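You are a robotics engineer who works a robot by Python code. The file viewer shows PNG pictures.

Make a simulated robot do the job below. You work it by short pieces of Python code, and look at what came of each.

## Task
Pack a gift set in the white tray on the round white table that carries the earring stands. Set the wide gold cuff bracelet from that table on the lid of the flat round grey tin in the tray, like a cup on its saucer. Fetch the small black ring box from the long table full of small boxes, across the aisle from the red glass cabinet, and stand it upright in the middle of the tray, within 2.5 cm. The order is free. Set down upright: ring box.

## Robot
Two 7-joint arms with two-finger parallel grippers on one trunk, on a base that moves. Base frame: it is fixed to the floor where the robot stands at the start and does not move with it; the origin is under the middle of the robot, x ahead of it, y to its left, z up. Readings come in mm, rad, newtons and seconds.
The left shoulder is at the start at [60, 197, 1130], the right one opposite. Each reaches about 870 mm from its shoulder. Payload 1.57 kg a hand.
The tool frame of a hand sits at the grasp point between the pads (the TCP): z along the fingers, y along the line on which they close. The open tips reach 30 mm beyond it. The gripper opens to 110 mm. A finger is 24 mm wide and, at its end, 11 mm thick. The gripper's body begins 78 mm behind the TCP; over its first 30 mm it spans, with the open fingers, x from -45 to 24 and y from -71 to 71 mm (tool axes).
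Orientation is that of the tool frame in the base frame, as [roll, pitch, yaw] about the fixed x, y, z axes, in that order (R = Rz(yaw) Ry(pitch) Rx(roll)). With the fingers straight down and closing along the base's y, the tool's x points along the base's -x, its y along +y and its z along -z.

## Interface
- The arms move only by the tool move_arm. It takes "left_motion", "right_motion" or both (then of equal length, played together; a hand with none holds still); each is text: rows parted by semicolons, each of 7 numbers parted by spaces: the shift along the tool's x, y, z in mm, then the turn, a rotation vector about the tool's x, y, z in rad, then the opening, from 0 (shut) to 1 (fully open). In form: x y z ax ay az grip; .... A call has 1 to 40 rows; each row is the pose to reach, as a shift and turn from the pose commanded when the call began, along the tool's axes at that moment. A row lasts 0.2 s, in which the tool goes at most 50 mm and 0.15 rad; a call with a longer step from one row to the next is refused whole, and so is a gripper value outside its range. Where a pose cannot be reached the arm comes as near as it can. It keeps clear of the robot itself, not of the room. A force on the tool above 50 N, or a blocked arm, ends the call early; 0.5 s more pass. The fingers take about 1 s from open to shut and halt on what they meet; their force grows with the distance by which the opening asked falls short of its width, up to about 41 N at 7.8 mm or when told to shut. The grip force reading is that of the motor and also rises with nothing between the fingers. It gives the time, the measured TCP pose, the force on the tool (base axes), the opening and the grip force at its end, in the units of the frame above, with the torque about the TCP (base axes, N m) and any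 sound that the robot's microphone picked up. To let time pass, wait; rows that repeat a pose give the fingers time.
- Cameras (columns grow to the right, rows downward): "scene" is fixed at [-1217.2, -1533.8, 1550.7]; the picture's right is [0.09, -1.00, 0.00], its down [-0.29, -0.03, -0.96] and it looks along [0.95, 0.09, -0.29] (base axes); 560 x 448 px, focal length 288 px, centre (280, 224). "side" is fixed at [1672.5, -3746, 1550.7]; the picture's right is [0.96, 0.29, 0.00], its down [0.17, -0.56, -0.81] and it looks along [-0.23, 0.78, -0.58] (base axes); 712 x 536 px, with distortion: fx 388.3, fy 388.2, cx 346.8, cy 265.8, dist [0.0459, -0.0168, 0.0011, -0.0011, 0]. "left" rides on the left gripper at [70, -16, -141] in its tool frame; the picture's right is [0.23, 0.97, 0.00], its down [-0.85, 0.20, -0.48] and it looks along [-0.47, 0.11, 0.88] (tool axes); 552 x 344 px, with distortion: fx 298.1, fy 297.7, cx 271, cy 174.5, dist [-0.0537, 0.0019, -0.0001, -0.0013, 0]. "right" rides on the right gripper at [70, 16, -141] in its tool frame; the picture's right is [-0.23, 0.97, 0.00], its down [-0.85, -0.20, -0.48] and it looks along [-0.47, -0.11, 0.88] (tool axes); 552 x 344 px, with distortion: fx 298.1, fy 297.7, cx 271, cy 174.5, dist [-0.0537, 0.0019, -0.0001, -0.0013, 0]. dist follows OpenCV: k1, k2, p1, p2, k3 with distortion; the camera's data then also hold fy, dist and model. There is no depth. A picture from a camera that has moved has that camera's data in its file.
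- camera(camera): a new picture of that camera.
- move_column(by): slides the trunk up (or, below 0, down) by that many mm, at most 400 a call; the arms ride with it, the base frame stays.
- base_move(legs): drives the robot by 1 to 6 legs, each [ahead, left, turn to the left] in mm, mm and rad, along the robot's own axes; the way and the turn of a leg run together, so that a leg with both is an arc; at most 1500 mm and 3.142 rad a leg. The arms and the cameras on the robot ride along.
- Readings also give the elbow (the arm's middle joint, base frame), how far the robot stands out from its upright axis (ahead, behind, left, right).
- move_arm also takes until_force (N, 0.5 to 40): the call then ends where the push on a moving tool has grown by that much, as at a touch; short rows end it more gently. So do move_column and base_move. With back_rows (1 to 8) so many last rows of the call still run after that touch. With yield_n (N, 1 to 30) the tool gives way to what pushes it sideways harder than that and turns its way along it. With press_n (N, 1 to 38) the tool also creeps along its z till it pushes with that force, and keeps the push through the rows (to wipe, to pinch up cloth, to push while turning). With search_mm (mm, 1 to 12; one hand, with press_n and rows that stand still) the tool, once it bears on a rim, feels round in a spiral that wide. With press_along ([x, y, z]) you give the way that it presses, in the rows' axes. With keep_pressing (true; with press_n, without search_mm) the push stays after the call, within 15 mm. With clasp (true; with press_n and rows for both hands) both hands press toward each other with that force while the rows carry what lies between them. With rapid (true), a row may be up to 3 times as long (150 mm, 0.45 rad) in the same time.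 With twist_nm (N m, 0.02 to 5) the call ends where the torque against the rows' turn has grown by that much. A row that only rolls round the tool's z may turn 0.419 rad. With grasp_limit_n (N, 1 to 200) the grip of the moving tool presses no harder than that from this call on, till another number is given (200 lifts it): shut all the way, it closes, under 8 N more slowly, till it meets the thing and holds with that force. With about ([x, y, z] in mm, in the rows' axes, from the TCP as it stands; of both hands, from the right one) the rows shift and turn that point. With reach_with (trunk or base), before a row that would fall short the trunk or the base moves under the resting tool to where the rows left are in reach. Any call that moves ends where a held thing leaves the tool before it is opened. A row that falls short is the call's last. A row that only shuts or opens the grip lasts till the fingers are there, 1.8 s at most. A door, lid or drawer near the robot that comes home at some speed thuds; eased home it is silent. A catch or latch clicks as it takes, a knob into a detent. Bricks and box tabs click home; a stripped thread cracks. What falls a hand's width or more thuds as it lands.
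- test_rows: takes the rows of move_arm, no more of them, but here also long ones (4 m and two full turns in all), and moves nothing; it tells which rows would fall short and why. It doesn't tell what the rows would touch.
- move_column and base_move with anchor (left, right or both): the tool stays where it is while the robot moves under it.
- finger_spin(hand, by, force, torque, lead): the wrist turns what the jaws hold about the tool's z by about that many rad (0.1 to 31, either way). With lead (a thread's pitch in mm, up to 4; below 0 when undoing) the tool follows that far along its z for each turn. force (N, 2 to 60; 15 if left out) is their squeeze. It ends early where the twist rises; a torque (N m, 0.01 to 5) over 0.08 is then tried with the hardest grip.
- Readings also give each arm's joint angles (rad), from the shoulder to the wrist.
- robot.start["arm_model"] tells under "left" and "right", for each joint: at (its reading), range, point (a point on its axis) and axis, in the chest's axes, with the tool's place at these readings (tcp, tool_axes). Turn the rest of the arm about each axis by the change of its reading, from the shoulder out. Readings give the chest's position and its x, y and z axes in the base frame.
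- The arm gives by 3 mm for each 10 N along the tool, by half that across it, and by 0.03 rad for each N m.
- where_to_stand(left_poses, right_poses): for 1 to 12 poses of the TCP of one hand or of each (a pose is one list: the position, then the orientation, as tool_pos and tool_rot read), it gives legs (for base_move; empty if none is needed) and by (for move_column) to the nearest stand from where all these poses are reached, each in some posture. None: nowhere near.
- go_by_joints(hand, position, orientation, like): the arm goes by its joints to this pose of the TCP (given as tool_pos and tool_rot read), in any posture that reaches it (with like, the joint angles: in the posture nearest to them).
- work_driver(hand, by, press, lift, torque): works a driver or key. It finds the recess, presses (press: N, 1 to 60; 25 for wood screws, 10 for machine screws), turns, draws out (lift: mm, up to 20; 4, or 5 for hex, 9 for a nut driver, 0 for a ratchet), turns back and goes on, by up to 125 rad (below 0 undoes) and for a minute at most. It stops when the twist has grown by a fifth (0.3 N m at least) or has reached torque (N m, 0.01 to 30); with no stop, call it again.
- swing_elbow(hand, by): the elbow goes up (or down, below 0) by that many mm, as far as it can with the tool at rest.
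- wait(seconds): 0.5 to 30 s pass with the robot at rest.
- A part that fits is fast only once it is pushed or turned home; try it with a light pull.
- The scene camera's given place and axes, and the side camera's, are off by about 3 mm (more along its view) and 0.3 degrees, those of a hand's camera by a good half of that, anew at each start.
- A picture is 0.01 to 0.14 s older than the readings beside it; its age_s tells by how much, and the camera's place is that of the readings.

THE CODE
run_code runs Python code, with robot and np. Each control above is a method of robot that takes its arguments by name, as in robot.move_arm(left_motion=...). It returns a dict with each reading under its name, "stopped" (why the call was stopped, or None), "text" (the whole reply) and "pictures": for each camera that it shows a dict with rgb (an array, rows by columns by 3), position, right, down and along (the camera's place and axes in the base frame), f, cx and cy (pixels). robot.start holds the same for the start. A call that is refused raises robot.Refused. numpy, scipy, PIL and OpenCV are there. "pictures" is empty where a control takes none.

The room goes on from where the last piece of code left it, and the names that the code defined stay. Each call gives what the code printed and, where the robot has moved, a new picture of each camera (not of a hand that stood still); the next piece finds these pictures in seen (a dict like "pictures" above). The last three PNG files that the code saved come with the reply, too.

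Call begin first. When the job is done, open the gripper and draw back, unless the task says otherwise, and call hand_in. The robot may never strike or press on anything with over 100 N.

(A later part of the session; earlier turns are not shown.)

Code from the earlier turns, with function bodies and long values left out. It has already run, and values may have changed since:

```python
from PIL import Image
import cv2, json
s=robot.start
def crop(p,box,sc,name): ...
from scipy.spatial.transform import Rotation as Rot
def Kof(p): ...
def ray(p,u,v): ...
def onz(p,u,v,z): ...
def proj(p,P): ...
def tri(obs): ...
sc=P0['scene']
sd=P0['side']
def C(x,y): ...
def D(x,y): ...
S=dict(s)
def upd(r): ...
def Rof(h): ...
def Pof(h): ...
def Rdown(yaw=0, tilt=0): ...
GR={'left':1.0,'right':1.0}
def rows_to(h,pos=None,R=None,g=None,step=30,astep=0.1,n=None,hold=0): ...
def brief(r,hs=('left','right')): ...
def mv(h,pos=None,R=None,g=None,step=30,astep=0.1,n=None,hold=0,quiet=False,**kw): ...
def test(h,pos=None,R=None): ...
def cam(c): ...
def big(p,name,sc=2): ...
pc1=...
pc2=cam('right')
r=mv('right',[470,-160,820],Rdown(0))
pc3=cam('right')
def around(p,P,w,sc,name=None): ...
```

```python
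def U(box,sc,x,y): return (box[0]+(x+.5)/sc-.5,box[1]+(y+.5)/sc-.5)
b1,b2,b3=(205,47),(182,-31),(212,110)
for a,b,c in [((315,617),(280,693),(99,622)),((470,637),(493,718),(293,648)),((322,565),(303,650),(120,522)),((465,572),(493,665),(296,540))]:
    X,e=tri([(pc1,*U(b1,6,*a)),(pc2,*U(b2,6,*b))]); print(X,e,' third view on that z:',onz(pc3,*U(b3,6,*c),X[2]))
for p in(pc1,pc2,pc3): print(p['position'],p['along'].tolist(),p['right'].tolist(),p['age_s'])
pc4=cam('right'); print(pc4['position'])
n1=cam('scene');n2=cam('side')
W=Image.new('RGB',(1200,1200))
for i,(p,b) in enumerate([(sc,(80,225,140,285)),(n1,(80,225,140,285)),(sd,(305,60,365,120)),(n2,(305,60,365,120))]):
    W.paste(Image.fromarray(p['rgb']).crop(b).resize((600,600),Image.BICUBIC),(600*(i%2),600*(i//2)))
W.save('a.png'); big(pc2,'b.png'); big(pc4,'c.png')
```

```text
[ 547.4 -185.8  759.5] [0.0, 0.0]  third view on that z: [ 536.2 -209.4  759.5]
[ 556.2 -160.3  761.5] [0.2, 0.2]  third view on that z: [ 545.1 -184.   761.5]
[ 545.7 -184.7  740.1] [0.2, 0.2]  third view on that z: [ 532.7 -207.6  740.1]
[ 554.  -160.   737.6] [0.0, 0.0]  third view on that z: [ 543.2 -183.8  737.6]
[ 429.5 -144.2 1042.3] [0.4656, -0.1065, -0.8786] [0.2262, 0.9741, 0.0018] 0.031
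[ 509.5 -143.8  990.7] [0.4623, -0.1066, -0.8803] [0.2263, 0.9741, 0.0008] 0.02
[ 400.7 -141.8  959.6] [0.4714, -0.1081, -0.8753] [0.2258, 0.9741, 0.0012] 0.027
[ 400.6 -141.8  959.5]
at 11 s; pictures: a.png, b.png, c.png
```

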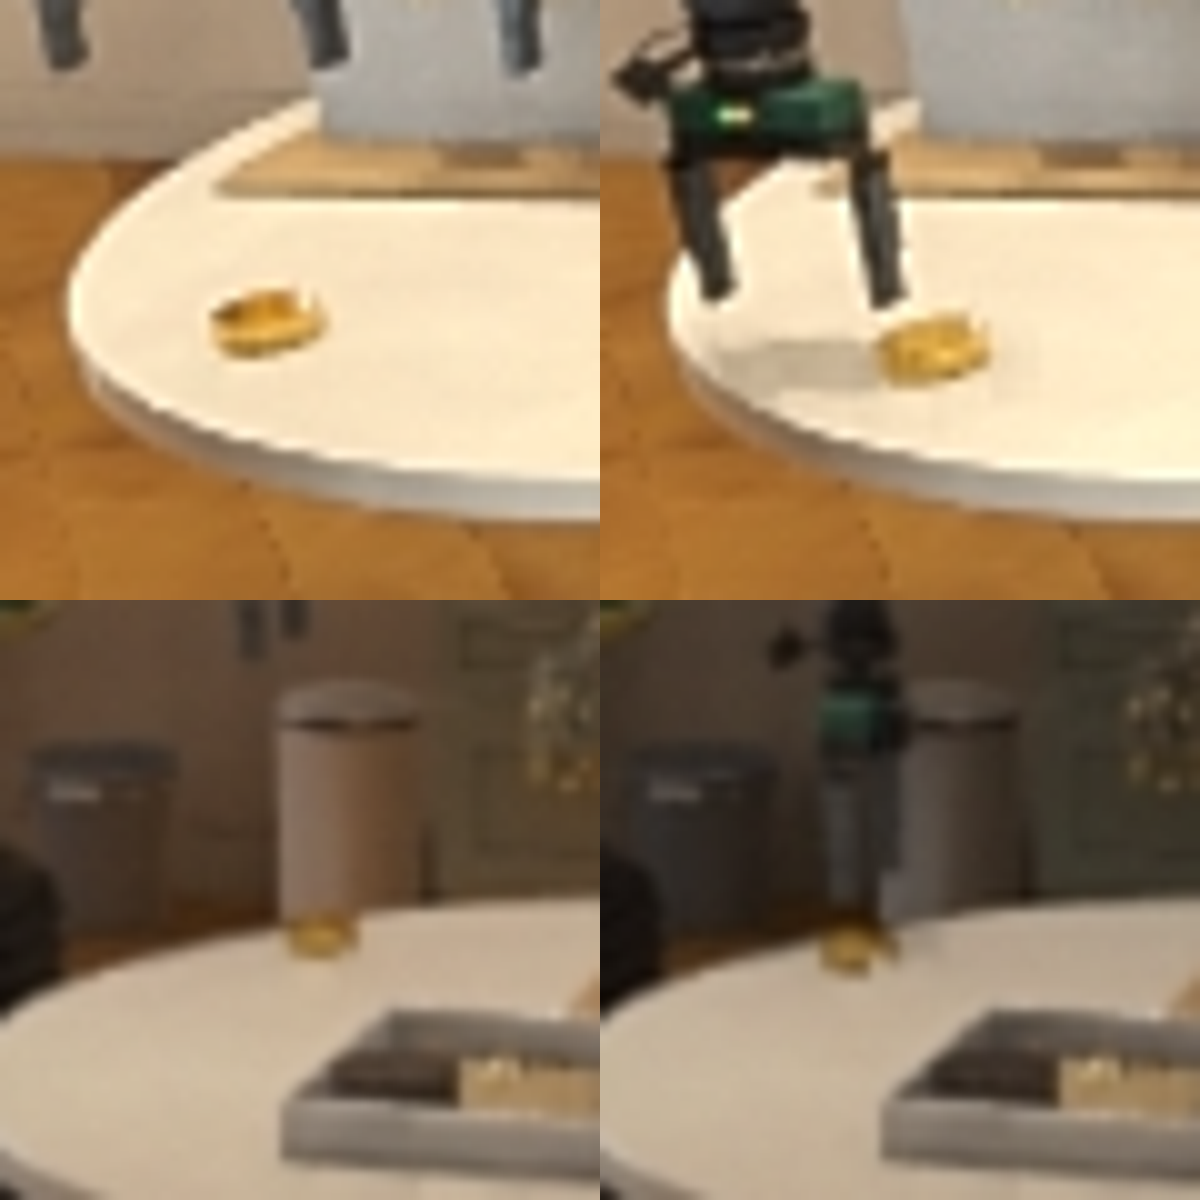

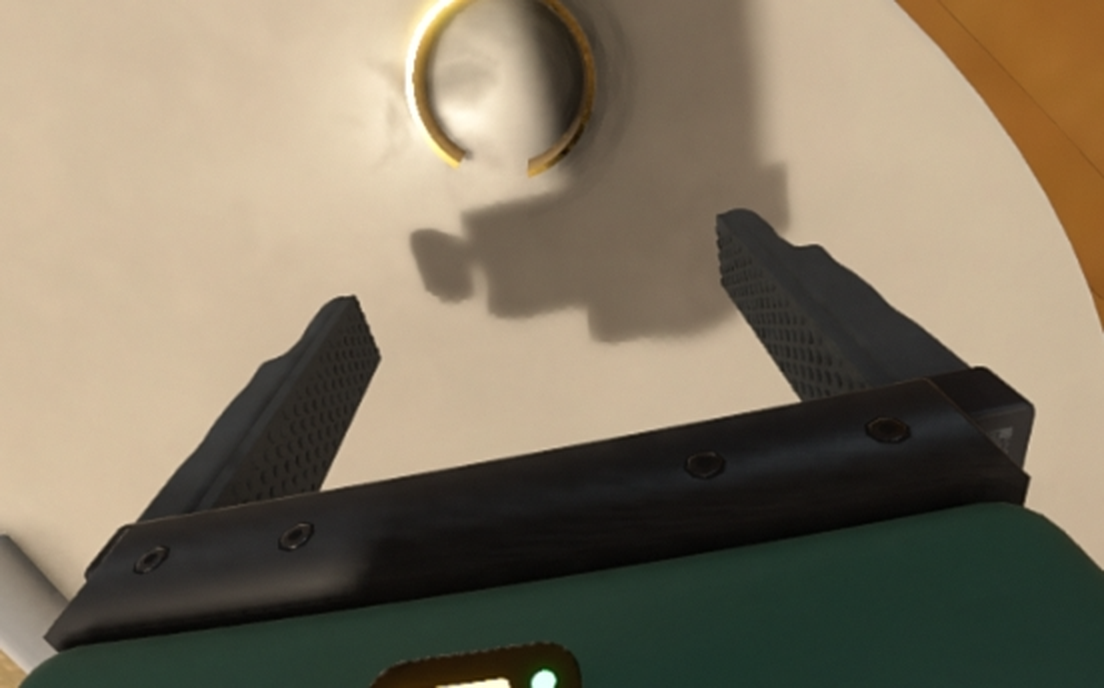

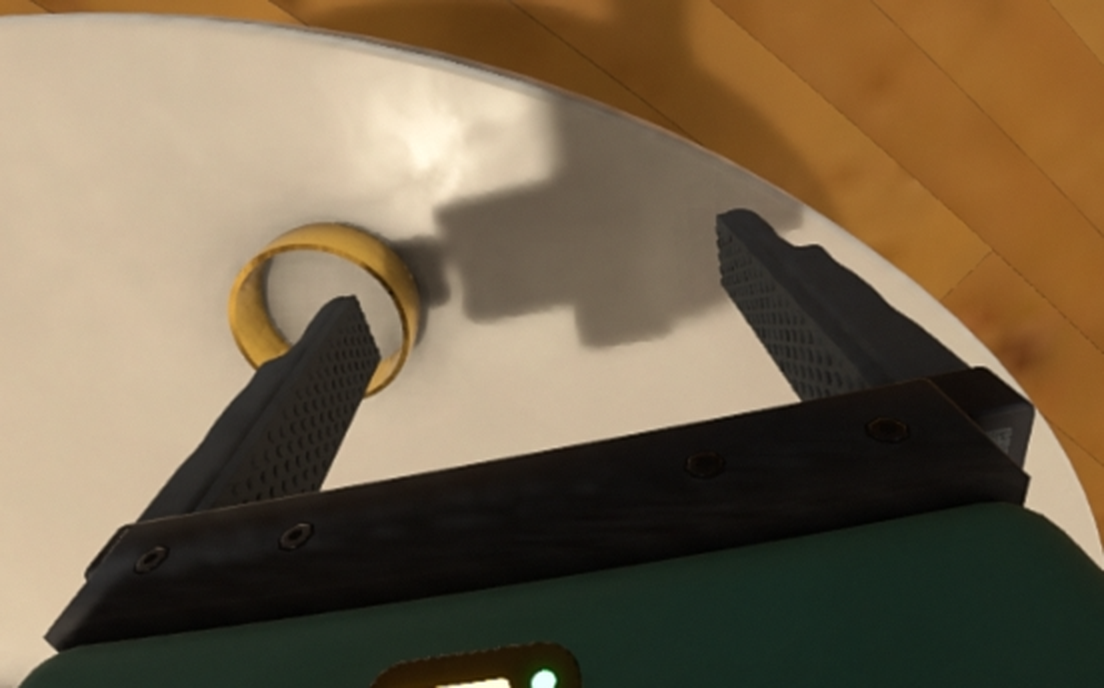

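```python
r=mv('right',[470,-200,900],Rdown(0)); print(r['text'])
pa=cam('right')
r=upd(robot.wait(seconds=2)); 
pb=cam('right')
big(pa,'a.png');big(pb,'b.png')
```

```text
t 12.6 stopped None base [-0.3, 0.9, 0.005] chest [2.0, 1.3, 1129.6]
  right [470.0, -199.9, 898.8] [-3.134, 0.0, -3.142] F [-1.2, 0.0, 0.4] w 110.1 gf 0.0 elb [257.3, -216.8, 1372.7]
t: 12.6
left_tool_pos: [331.0, 261.6, 1049.4]
left_tool_rot: [-3.141, -0.002, 3.141]
left_contact_force: [-0.1, -0.2, 0.3]
left_wrist_torque: [-0.02, -0.02, 0.04]
left_grip_width: 110.0
left_gripper_force: 0.1
left_joint angles: [0.007, -0.108, -0.213, 2.286, -0.03, 0.962, -0.202]
left_elbow: [61.4, 204.6, 1441.8]
right_tool_pos: [470.0, -199.9, 898.8]
right_tool_rot: [-3.134, 0.0, -3.142]
right_contact_force: [-1.2, 0.0, 0.4]
right_wrist_torque: [-0.03, 0.0, 0.0]
right_grip_width: 110.1
right_gripper_force: 0.0
right_joint angles: [0.113, 0.572, 0.134, 1.946, -0.134, 0.63, 0.108]
right_elbow: [257.3, -216.8, 1372.7]
right joints allow a turn about the tool's z of: [3.491, -3.84]
trunk travel left (down, up): [-625.0, 365.0]
robot x, y, heading: [-0.3, 0.9, 0.005]
stands out: [517.0, 289.0, 332.0, 271.0]
chest position: [2.0, 1.3, 1129.6]
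chest axes: [[1.0, 0.0, -0.0016], [0.0, 1.0, -0.0002], [0.0016, 0.0002, 1.0]]
stops so far: 1
at 15 s; pictures: scene, right, side, a.png, b.png
```

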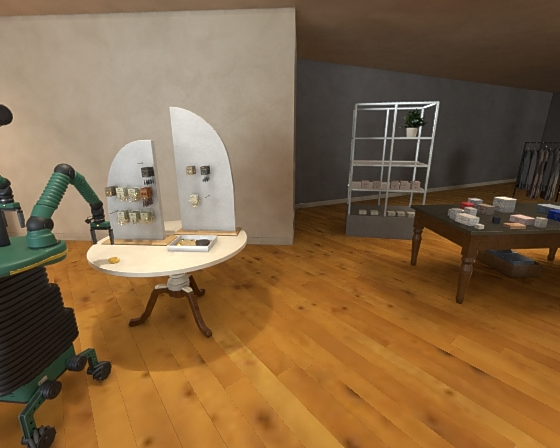

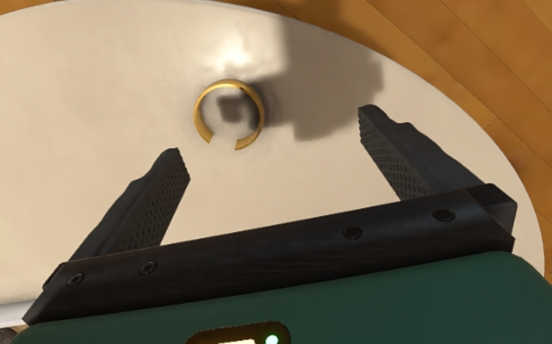

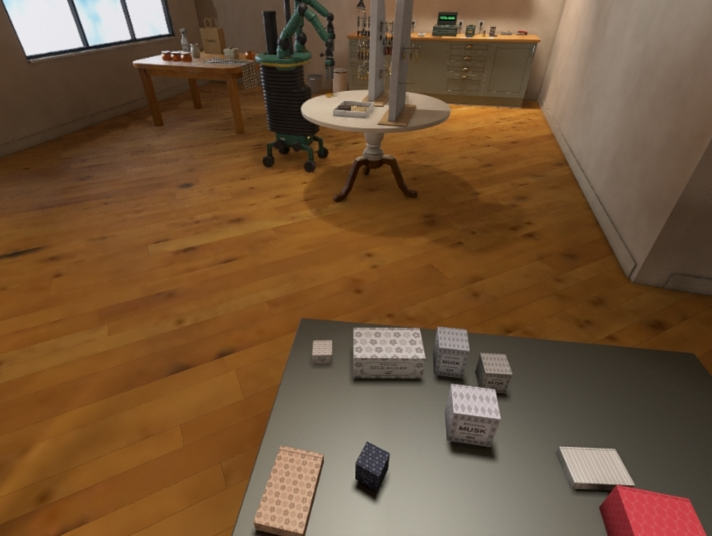

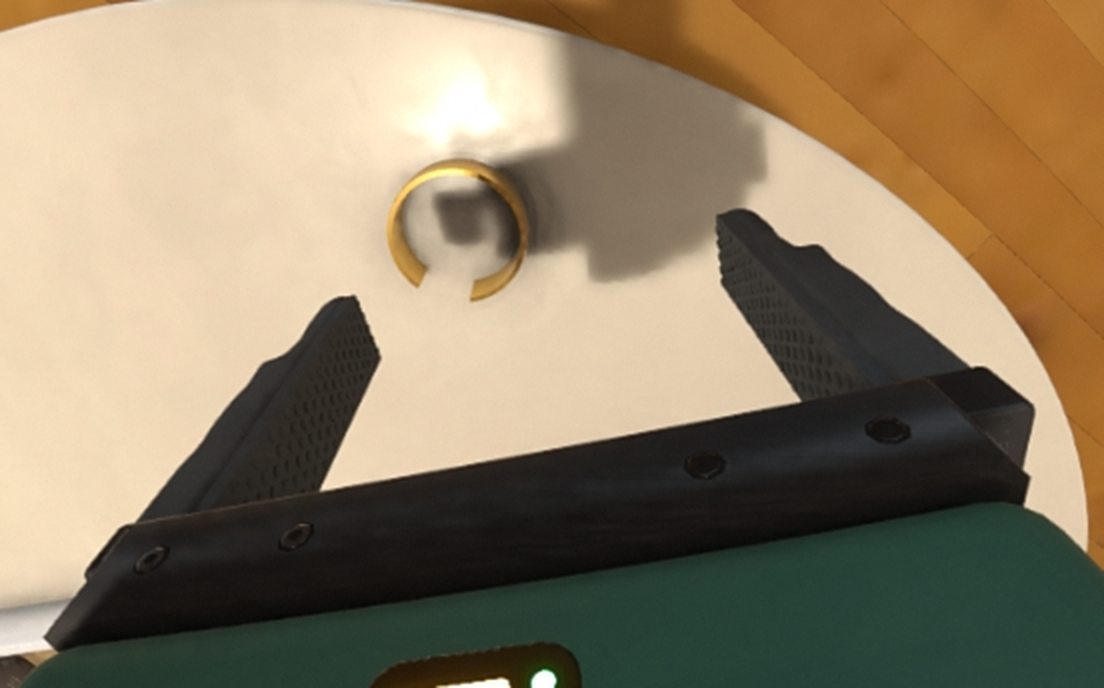

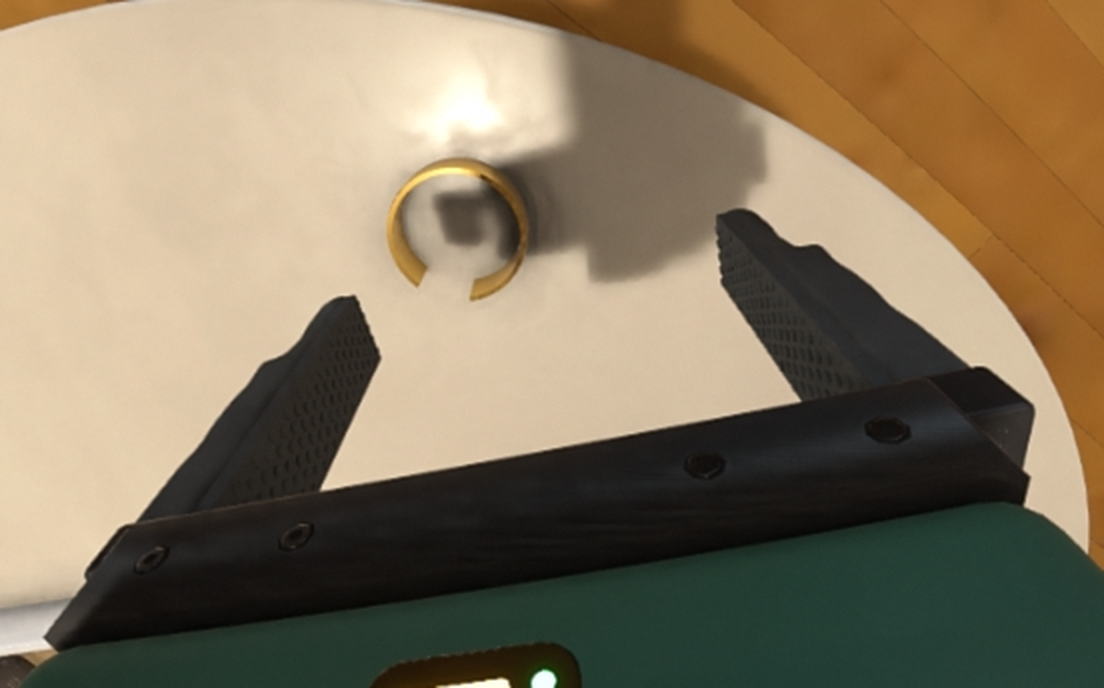

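```python
def goldmask(p):
    hsv=cv2.cvtColor(p['rgb'],cv2.COLOR_RGB2HSV)
    return (hsv[...,1]>125)&(hsv[...,0]>12)&(hsv[...,0]<30)
def overlay(p,polys,P,w,sc,name):
    u,v=proj(p,P)[0];box=(int(u-w),int(v-w),int(u+w),int(v+w))
    im=np.array(Image.fromarray(p['rgb']).crop(box).resize((2*w*sc,2*w*sc),Image.BICUBIC))
    cols=[(255,0,0),(0,255,0),(0,120,255),(255,0,255),(0,255,255)]
    for i,pl in enumerate(polys):
        uv=(proj(p,pl)-box[:2]+.5)*sc-.5
        cv2.polylines(im,[np.round(uv*16).astype(np.int32)],True,cols[i%5],1,cv2.LINE_AA,4)
    Image.fromarray(im).save(name); print(name,box,sc)
def circ(c,r,z,n=72):
    a=np.linspace(0,2*np.pi,n,endpoint=False); return np.c_[c[0]+r*np.cos(a),c[1]+r*np.sin(a),np.full(n,z)]
def fitc(pts):
    pts=np.array(pts);A=np.c_[2*pts[:,:2],np.ones(len(pts))];c=np.linalg.lstsq(A,(pts[:,:2]**2).sum(1),rcond=None)[0]
    r=np.sqrt(c[2]+c[0]**2+c[1]**2);return c[:2],r,np.linalg.norm(pts[:,:2]-c[:2],axis=1)-r
pts=[onz(pb,x/2-.25,y/2-.25,760.5) for x,y in [(419,288),(397,264),(387,230),(402,190),(460,167),(515,195),(528,235),(512,279),(473,301)]]
c,r_,e=fitc(pts);print(c,r_,e);print(pts[0],pts[-1])
overlay(pb,[circ(c,r_,760.5),circ(c,r_,739)],[*c,750],55,8,'a.png')
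```

```text
[ 478.1 -244.9] 34.050493110042886 [ 0.1  0.   0.2 -0.3 -0.4  0.8 -0.1 -0.5  0.1]
[ 499.1 -271.9  760.5] [ 512.2 -247.3  760.5]
a.png (175, 60, 285, 170) 8
at 15 s; pictures: a.png
```

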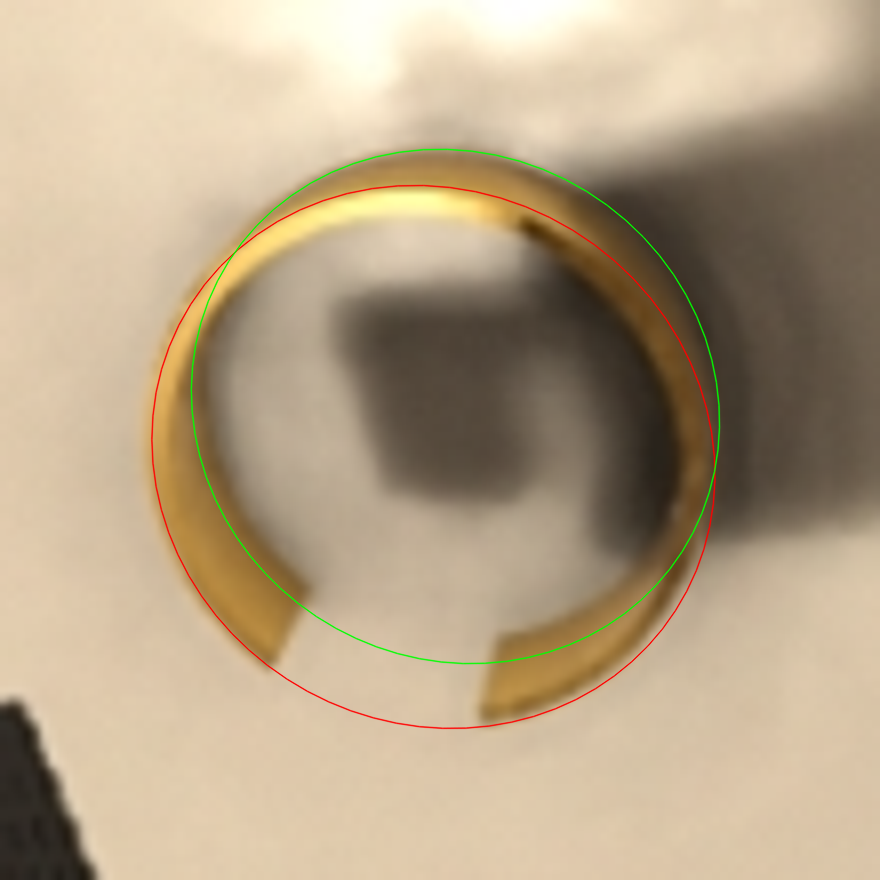

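```python
cuffc=np.array([478.1,-244.9]); yawc=np.radians(-28)
r=mv('right',[*cuffc,815],Rdown(yawc),step=20,hold=2)
pa=cam('right')
overlay(pa,[circ(cuffc,34,760.5),circ(cuffc,34,739)],[*cuffc,750],80,5,'a.png')
```

```text
t 16.2 stopped None base [-0.3, 0.9, 0.005] chest [2.2, 1.1, 1129.6]
  right [478.6, -245.8, 816.1] [3.137, -0.005, 2.655] F [0.0, -0.4, -0.3] w 110.1 gf 0.0 elb [305.2, -230.5, 1322.6]
a.png (188, 43, 348, 203) 5
at 16 s; pictures: scene, right, side, a.png
```

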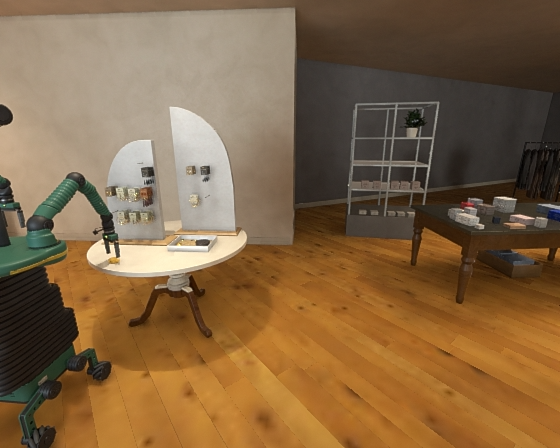

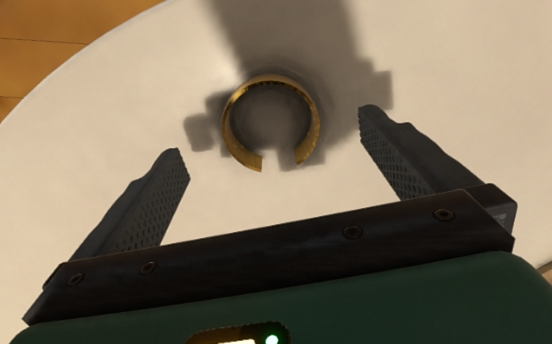

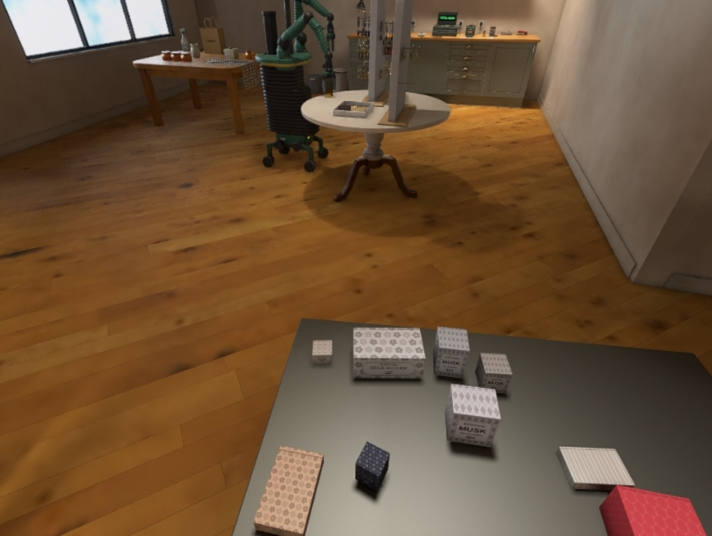

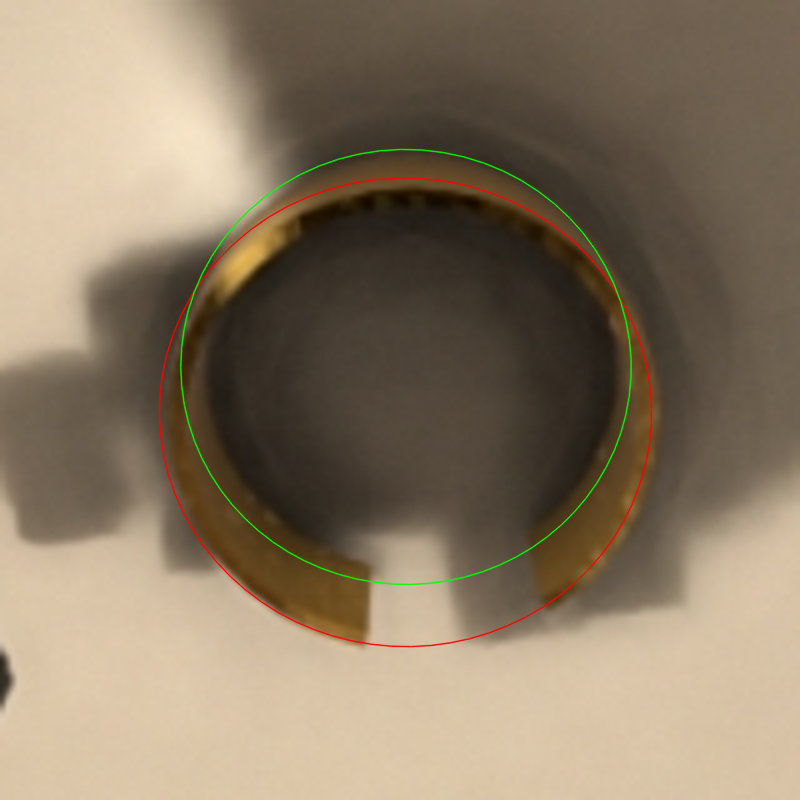

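```python
r=mv('right',[478.3,-244.5,773.5],Rdown(yawc),step=10,hold=1,until_force=5)
pa=cam('right'); big(pa,'a.png')
if not r['stopped']:
    r=mv('right',None,None,g=0,n=1,hold=4,grasp_limit_n=14)
    pb=cam('right'); big(pb,'b.png')
```

```text
t 18.3 stopped None base [-0.3, 0.9, 0.005] chest [2.6, 1.0, 1129.6]
  right [478.9, -245.0, 773.8] [3.141, 0.005, 2.654] F [0.0, -0.4, 0.4] w 110.1 gf 0.0 elb [329.1, -225.3, 1294.5]
t 22.5 stopped None base [-0.3, 0.9, 0.005] chest [2.3, 1.2, 1129.6]
  right [478.8, -244.5, 773.8] [-3.141, 0.003, 2.653] F [-0.1, 0.8, 0.8] w 67.3 gf 12.0 elb [323.9, -225.7, 1289.9]
at 23 s; pictures: scene, right, side, a.png, b.png
```

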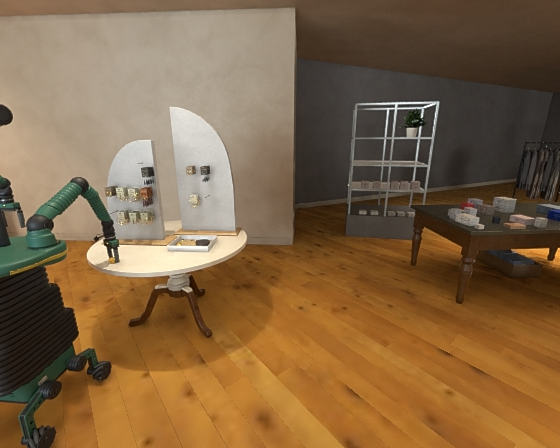

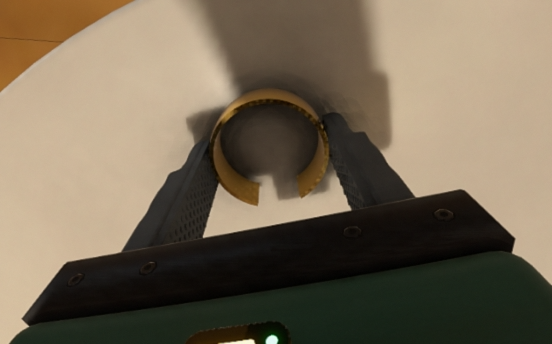

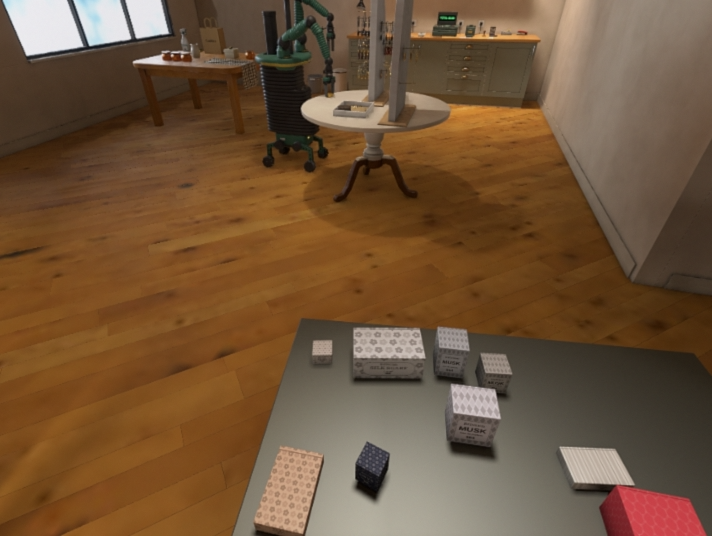

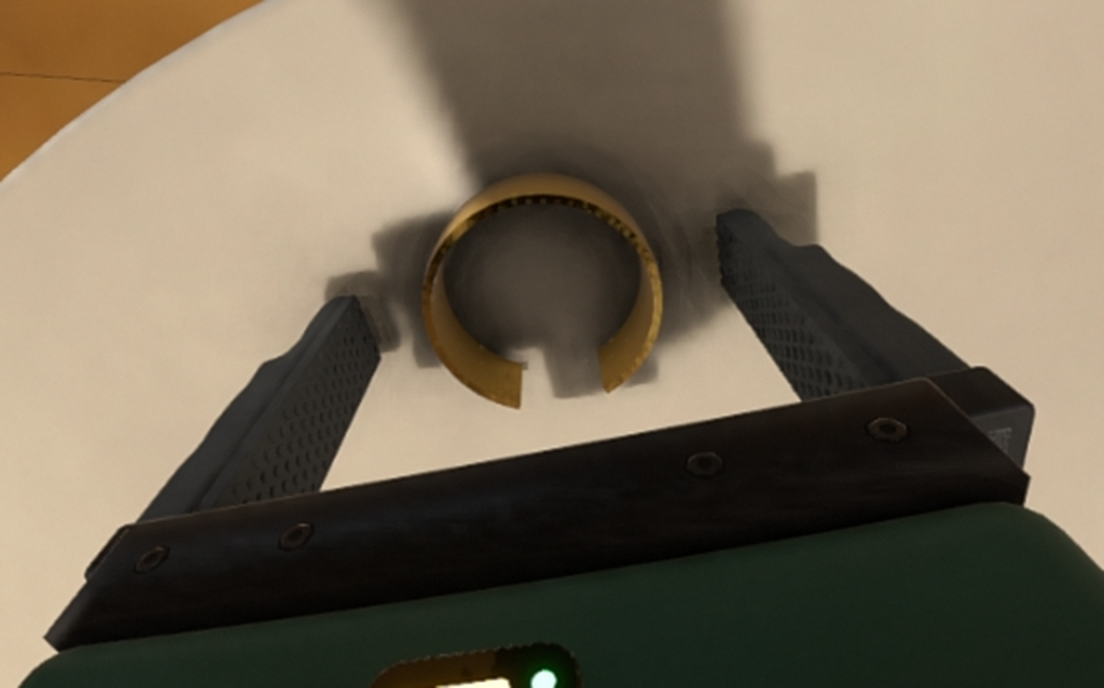

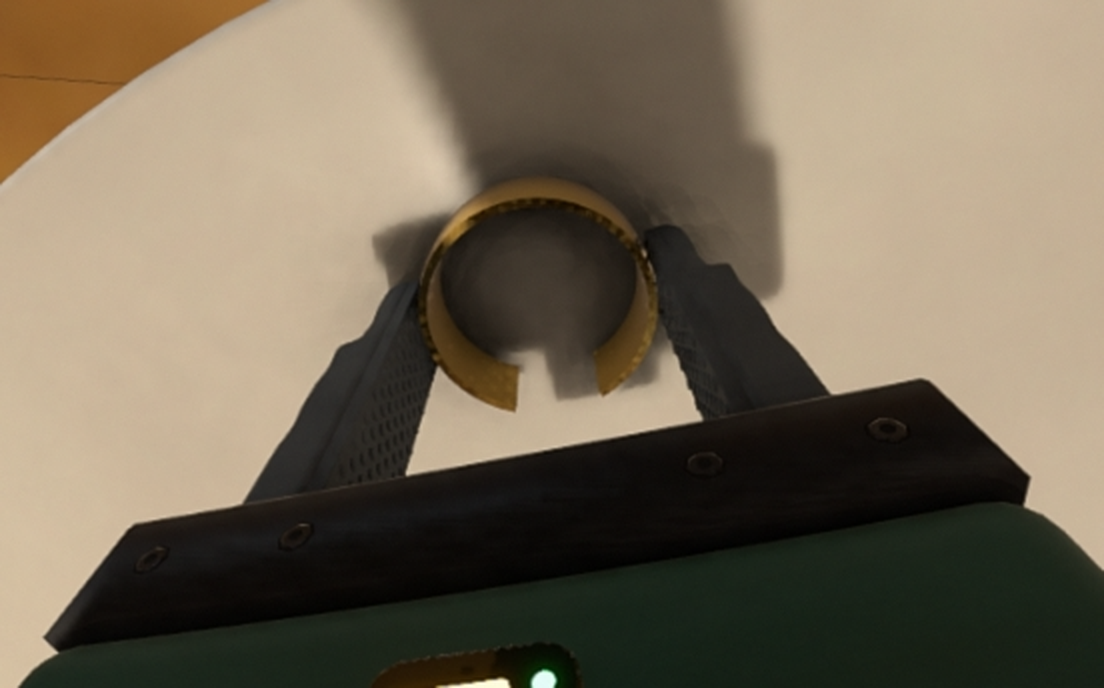

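```python
pgrasp=pb
r=mv('right',[478.5,-244.5,810],Rdown(yawc),step=8)
r=mv('right',[440,-260,960],Rdown(0),step=20,astep=0.06,hold=2)
pb=cam('right'); big(pb,'a.png')
def pose(p,R): return [float(x) for x in p]+[float(x) for x in R.as_euler('xyz')]
for yw in (0,0.5,1.0):
    w=robot.where_to_stand(right_poses=[pose([768,-767,810],Rdown(yw)),pose([815,-667,790],Rdown(yw)),pose([815,-667,900],Rdown(yw))])
    print(yw,w['text'])
```

```text
t 23.9 stopped None base [-0.3, 0.9, 0.005] chest [2.3, 1.1, 1129.8]
  right [477.5, -244.8, 810.6] [-3.141, 0.001, 2.653] F [-0.3, -0.3, 0.3] w 67.3 gf 12.4 elb [306.0, -230.3, 1315.3]
t 26.6 stopped None base [-0.3, 0.9, 0.005] chest [1.9, 0.9, 1129.8]
  right [441.4, -260.8, 958.9] [3.14, -0.001, 3.136] F [0.0, 0.0, -0.7] w 67.3 gf 11.9 elb [204.7, -237.1, 1407.1]
0 legs: [[375.0, -450.0, 0.0]]
by: 200.0
0.5 legs: [[375.0, -450.0, 0.0]]
by: 200.0
1.0 legs: [[375.0, -450.0, 0.0]]
by: 200.0
at 27 s; pictures: scene, right, side, a.png
```

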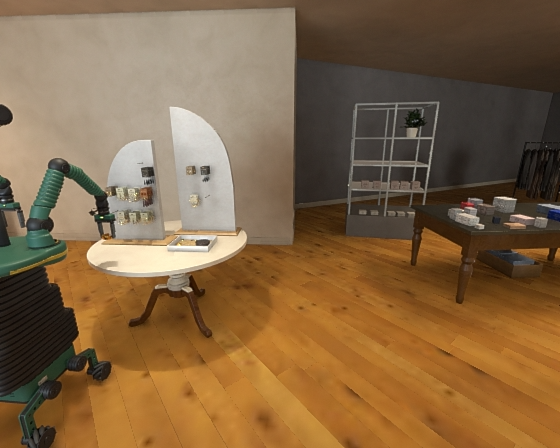

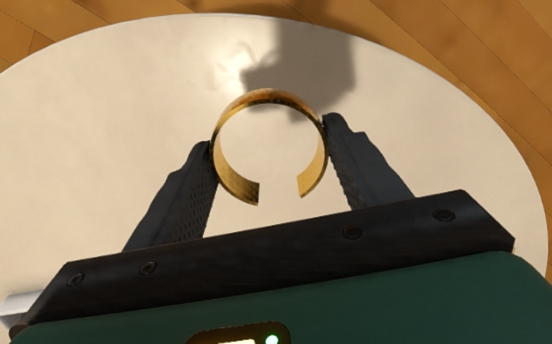

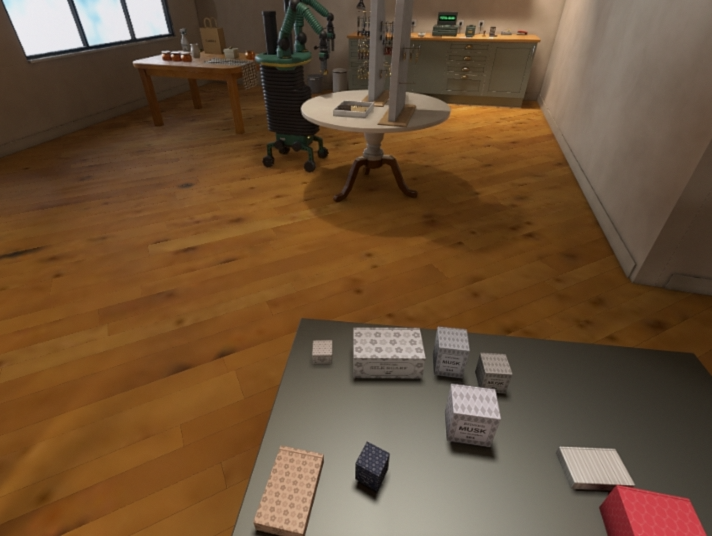

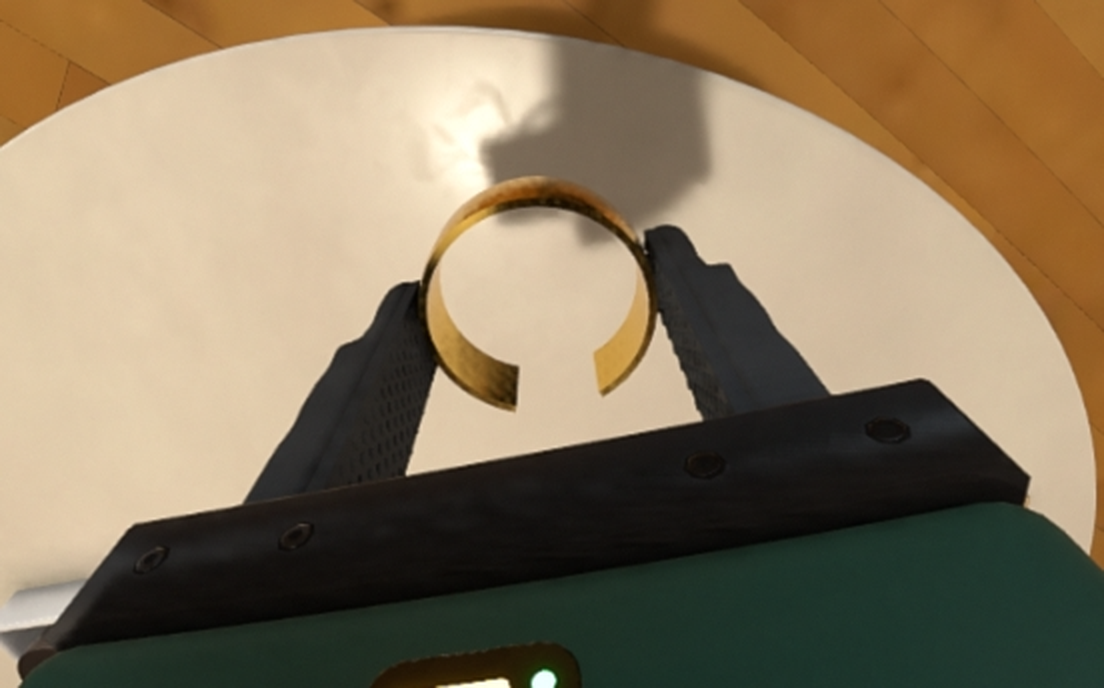

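```python
for q in [(113,668),(279,688),(330,632)]: print('wheel',onz(sd,*D(*q),0))
for q in [(43,447),(99,381)]: print('wheel sc',onz(sc,*q,0))
# skirt outline: rays' distance from robot axis
for q in [(316,520),(285,370),(252,280),(285,225),(62,232),(84,270),(115,515)]:
    o,rr=ray(sd,*D(*q)); t=-(o[:2]@rr[:2])/(rr[:2]@rr[:2]); print('side',q,o+t*rr)
for q in [(78,333),(73,310),(48,268),(67,245)]:
    o,rr=ray(sc,*q); t=-(o[:2]@rr[:2])/(rr[:2]@rr[:2]); print('scene',q,o+t*rr,np.linalg.norm((o+t*rr)[:2]))
pts=[onz(pb,x/2,y/2,739) for x,y in [(0,147),(200,58),(420,28),(700,72),(900,170),(1050,320),(1096,480)]]
print(fitc(pts))
pts+= [onz(sd,*D(*q),739) for q in [(300,485),(550,515),(780,485)]]+[onz(sc,*C(*q),739) for q in [(300,735),(500,715),(650,670),(748,590)]]
print(fitc(pts))
```

```text
wheel [-244.1 -210.2    0. ]
wheel [ 220.2 -208.8    0. ]
wheel [212.5 204.7   0. ]
wheel sc [-231.1 -199.6    0. ]
wheel sc [ 195.8 -197.5    0. ]
side (316, 520) [230.   86.6 338.3]
side (285, 370) [173.7  68.2 695. ]
side (252, 280) [111.4  45.9 890.8]
side (285, 225) [ 190.6   74.  1003.8]
side (62, 232) [-266.7 -143.6  997.4]
side (84, 270) [-234.  -123.1  919.4]
side (115, 515) [-231.6 -121.6  368.6]
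scene (78, 333) [ 161.7 -162.7  399.8] 229.3793891159795
scene (73, 310) [ 163.2 -164.5  561.1] 231.69134824533148
scene (48, 268) [ 121.8 -115.   853.8] 167.50813972110552
scene (67, 245) [ 188.2 -198.   968.1] 273.15567310093036
(array([ 943. , -450.2]), np.float64(604.6117908755793), array([ 0.4, -0.5,  0.3, -0.3, -0.8,  1.7, -0.8]))
(array([ 930. , -456.7]), np.float64(599.8790688552159), array([ -8.9,  -8.5,  -6. ,  -3.8,  -1.3,   5.2,   7.1,  23.5,   0.6,
        -6. ,  10.7,  -1.2, -11.1,  -1.2]))
at 27 s; pictures: none, as the robot has not moved
```

```python
def base(): return np.array(S['robot x, y, heading'],float)
def legto(x,y):
    b=base();d=Rot.from_euler('z',-b[2]).apply([x-b[0],y-b[1],0]);return [float(d[0]),float(d[1]),0.0]
def drive(legs,**kw):
    r=upd(robot.base_move(legs=legs,**kw));brief(r);print('  stands out',r['stands out']);return r
r=drive([[-100,0,0],[0,-1000,0]])
if not r['stopped']: r=drive([legto(490,-1450)])
if not r['stopped']: r=drive([[0,0,float(np.pi/2-base()[2])]])
```

```text
t 32.3 stopped None base [-102.8, -977.9, -0.001] chest [-99.0, -977.4, 1128.8]
  left [230.3, -715.9, 1050.0] [3.138, -0.002, 3.136] F [-0.3, -0.5, 0.7] w 110.0 gf 0.0 elb [-40.8, -768.5, 1445.2]
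  right [338.2, -1237.9, 958.3] [3.138, -0.001, 3.133] F [0.0, -0.5, -0.6] w 67.3 gf 11.9 elb [100.4, -1212.8, 1402.2]
  stands out [488.0, 299.0, 330.0, 319.0]
t 37.0 stopped None base [482.3, -1455.4, -0.017] chest [484.9, -1455.3, 1128.9]
  left [819.9, -1198.6, 1049.8] [3.139, -0.003, 3.124] F [0.5, -0.1, 0.4] w 110.0 gf 0.1 elb [546.5, -1251.5, 1442.0]
  right [920.0, -1722.8, 958.3] [3.14, -0.002, 3.121] F [-0.3, 0.6, 0.0] w 67.3 gf 11.9 elb [682.6, -1694.2, 1405.1]
  stands out [488.0, 304.0, 332.0, 318.0]
t 41.2 stopped None base [484.6, -1453.5, 1.582] chest [482.6, -1451.6, 1128.7]
  left [216.8, -1126.7, 1050.6] [3.141, -0.002, -1.555] F [0.1, 0.7, 0.3] w 110.0 gf 0.1 elb [274.4, -1394.7, 1447.2]
  right [736.6, -1007.0, 958.3] [3.141, -0.003, -1.558] F [0.3, 0.1, -0.3] w 67.3 gf 12.0 elb [717.5, -1246.7, 1404.7]
  stands out [488.0, 317.0, 333.0, 317.0]
at 41 s; pictures: scene, right, left, side
```

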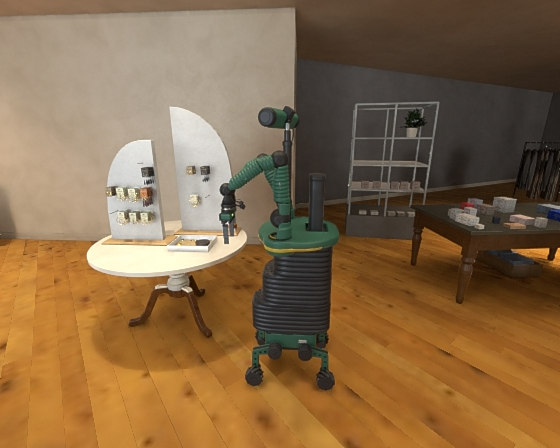

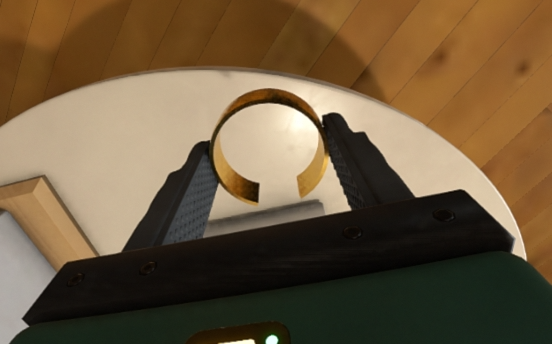

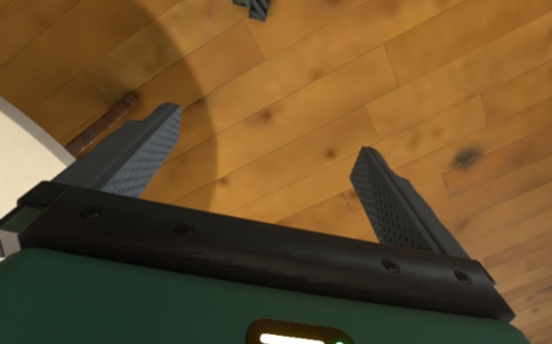

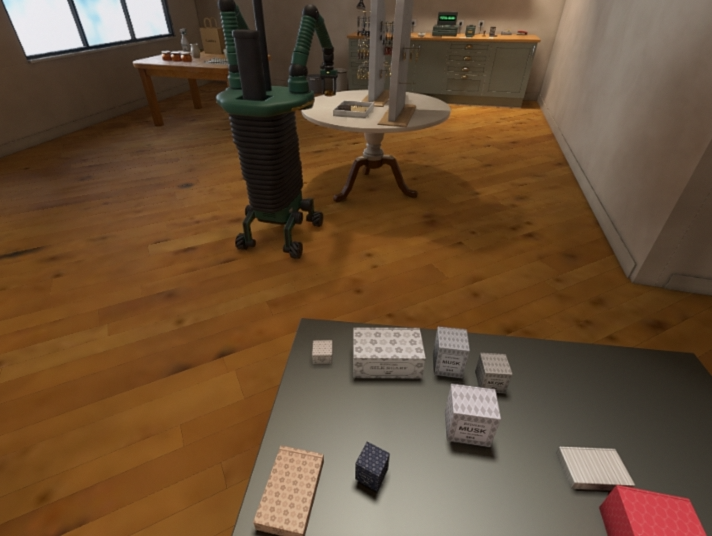

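```python
pts=[onz(seen['right'],x,y,739) for x,y in [(0,124),(100,79),(200,68),(300,79),(400,112),(470,163),(524,255)]]
print(fitc(pts))
r=drive([legto(495,-1285)])
Y=np.pi/2
test('right',[815,-700,930],Rdown(Y))
test('right',[815,-667,790],Rdown(Y))
test('right',[768,-767,810],Rdown(Y))
```

```text
(array([ 944.4, -462.2]), np.float64(596.1255880404673), array([-0.5,  0.9, -0.1, -0.7,  1.3, -1.3,  0.4]))
t 43.3 stopped None base [493.6, -1284.7, 1.586] chest [493.1, -1283.1, 1129.0]
  left [227.1, -958.9, 1051.3] [3.139, -0.002, -1.554] F [0.0, -0.4, 0.3] w 110.0 gf 0.0 elb [286.0, -1226.5, 1444.3]
  right [747.3, -838.3, 959.8] [3.139, -0.001, -1.556] F [-0.6, -0.3, -0.1] w 67.3 gf 11.8 elb [728.3, -1073.8, 1403.6]
  stands out [487.0, 317.0, 331.0, 318.0]
every row is in reach
every row is in reach
every row is in reach
at 43 s; pictures: scene, right, left, side
```

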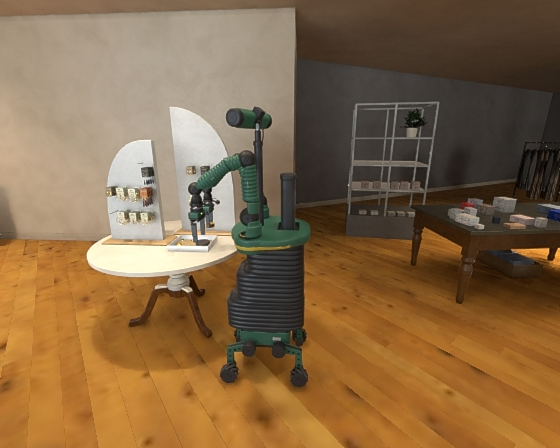

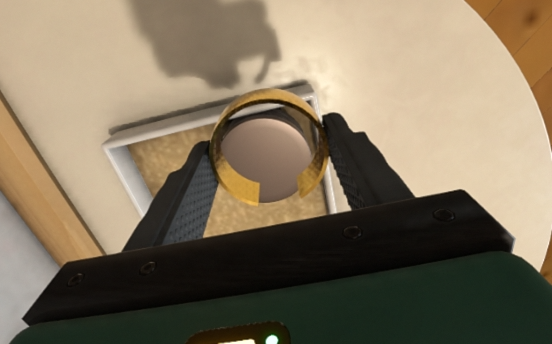

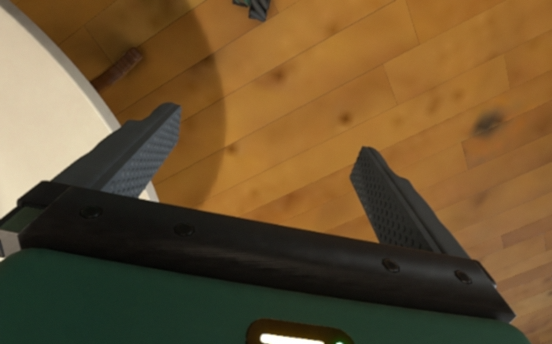

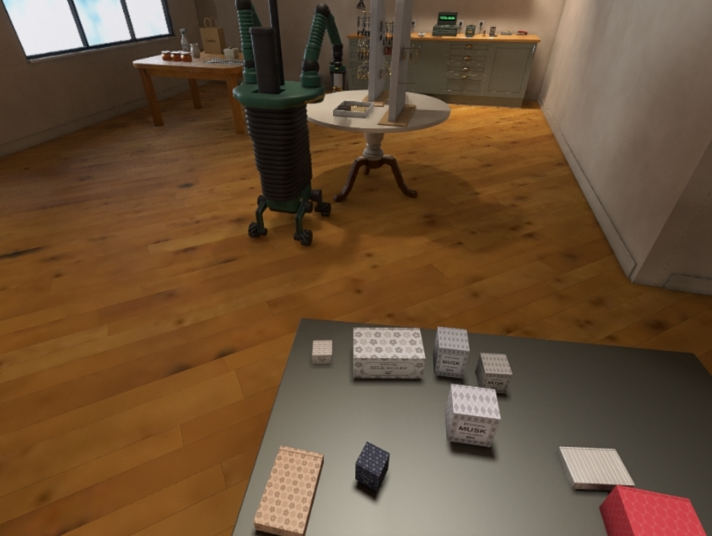

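```python
T0=cam('right')
mv('right',[770,-690,1000],Rdown(Y),step=25,hold=2); T1=cam('right')
mv('right',[850,-740,930],Rdown(Y),step=25,hold=2); T2=cam('right')
mv('right',[690,-730,930],Rdown(Y),step=25,hold=2); T3=cam('right')
big(T1,'a.png');big(T2,'b.png');big(T3,'c.png')
```

```text
t 45.3 stopped None base [493.4, -1284.9, 1.586] chest [493.5, -1281.6, 1129.5]
  right [770.7, -690.0, 999.4] [-3.14, -0.002, -1.576] F [-0.2, -0.5, -1.1] w 67.3 gf 12.5 elb [741.7, -989.1, 1336.4]
t 47.1 stopped None base [493.4, -1285.0, 1.586] chest [493.7, -1281.4, 1129.5]
  right [848.6, -740.0, 928.8] [-3.141, -0.002, -1.566] F [0.6, 0.2, -1.2] w 67.3 gf 12.1 elb [780.4, -997.9, 1331.4]
t 49.2 stopped None base [493.4, -1284.9, 1.586] chest [493.5, -1281.6, 1129.5]
  right [688.1, -728.8, 932.1] [3.139, 0.001, -1.572] F [-0.1, -0.6, -0.6] w 67.3 gf 12.0 elb [709.1, -993.2, 1345.1]
at 49 s; pictures: scene, right, side, a.png, b.png, c.png
```

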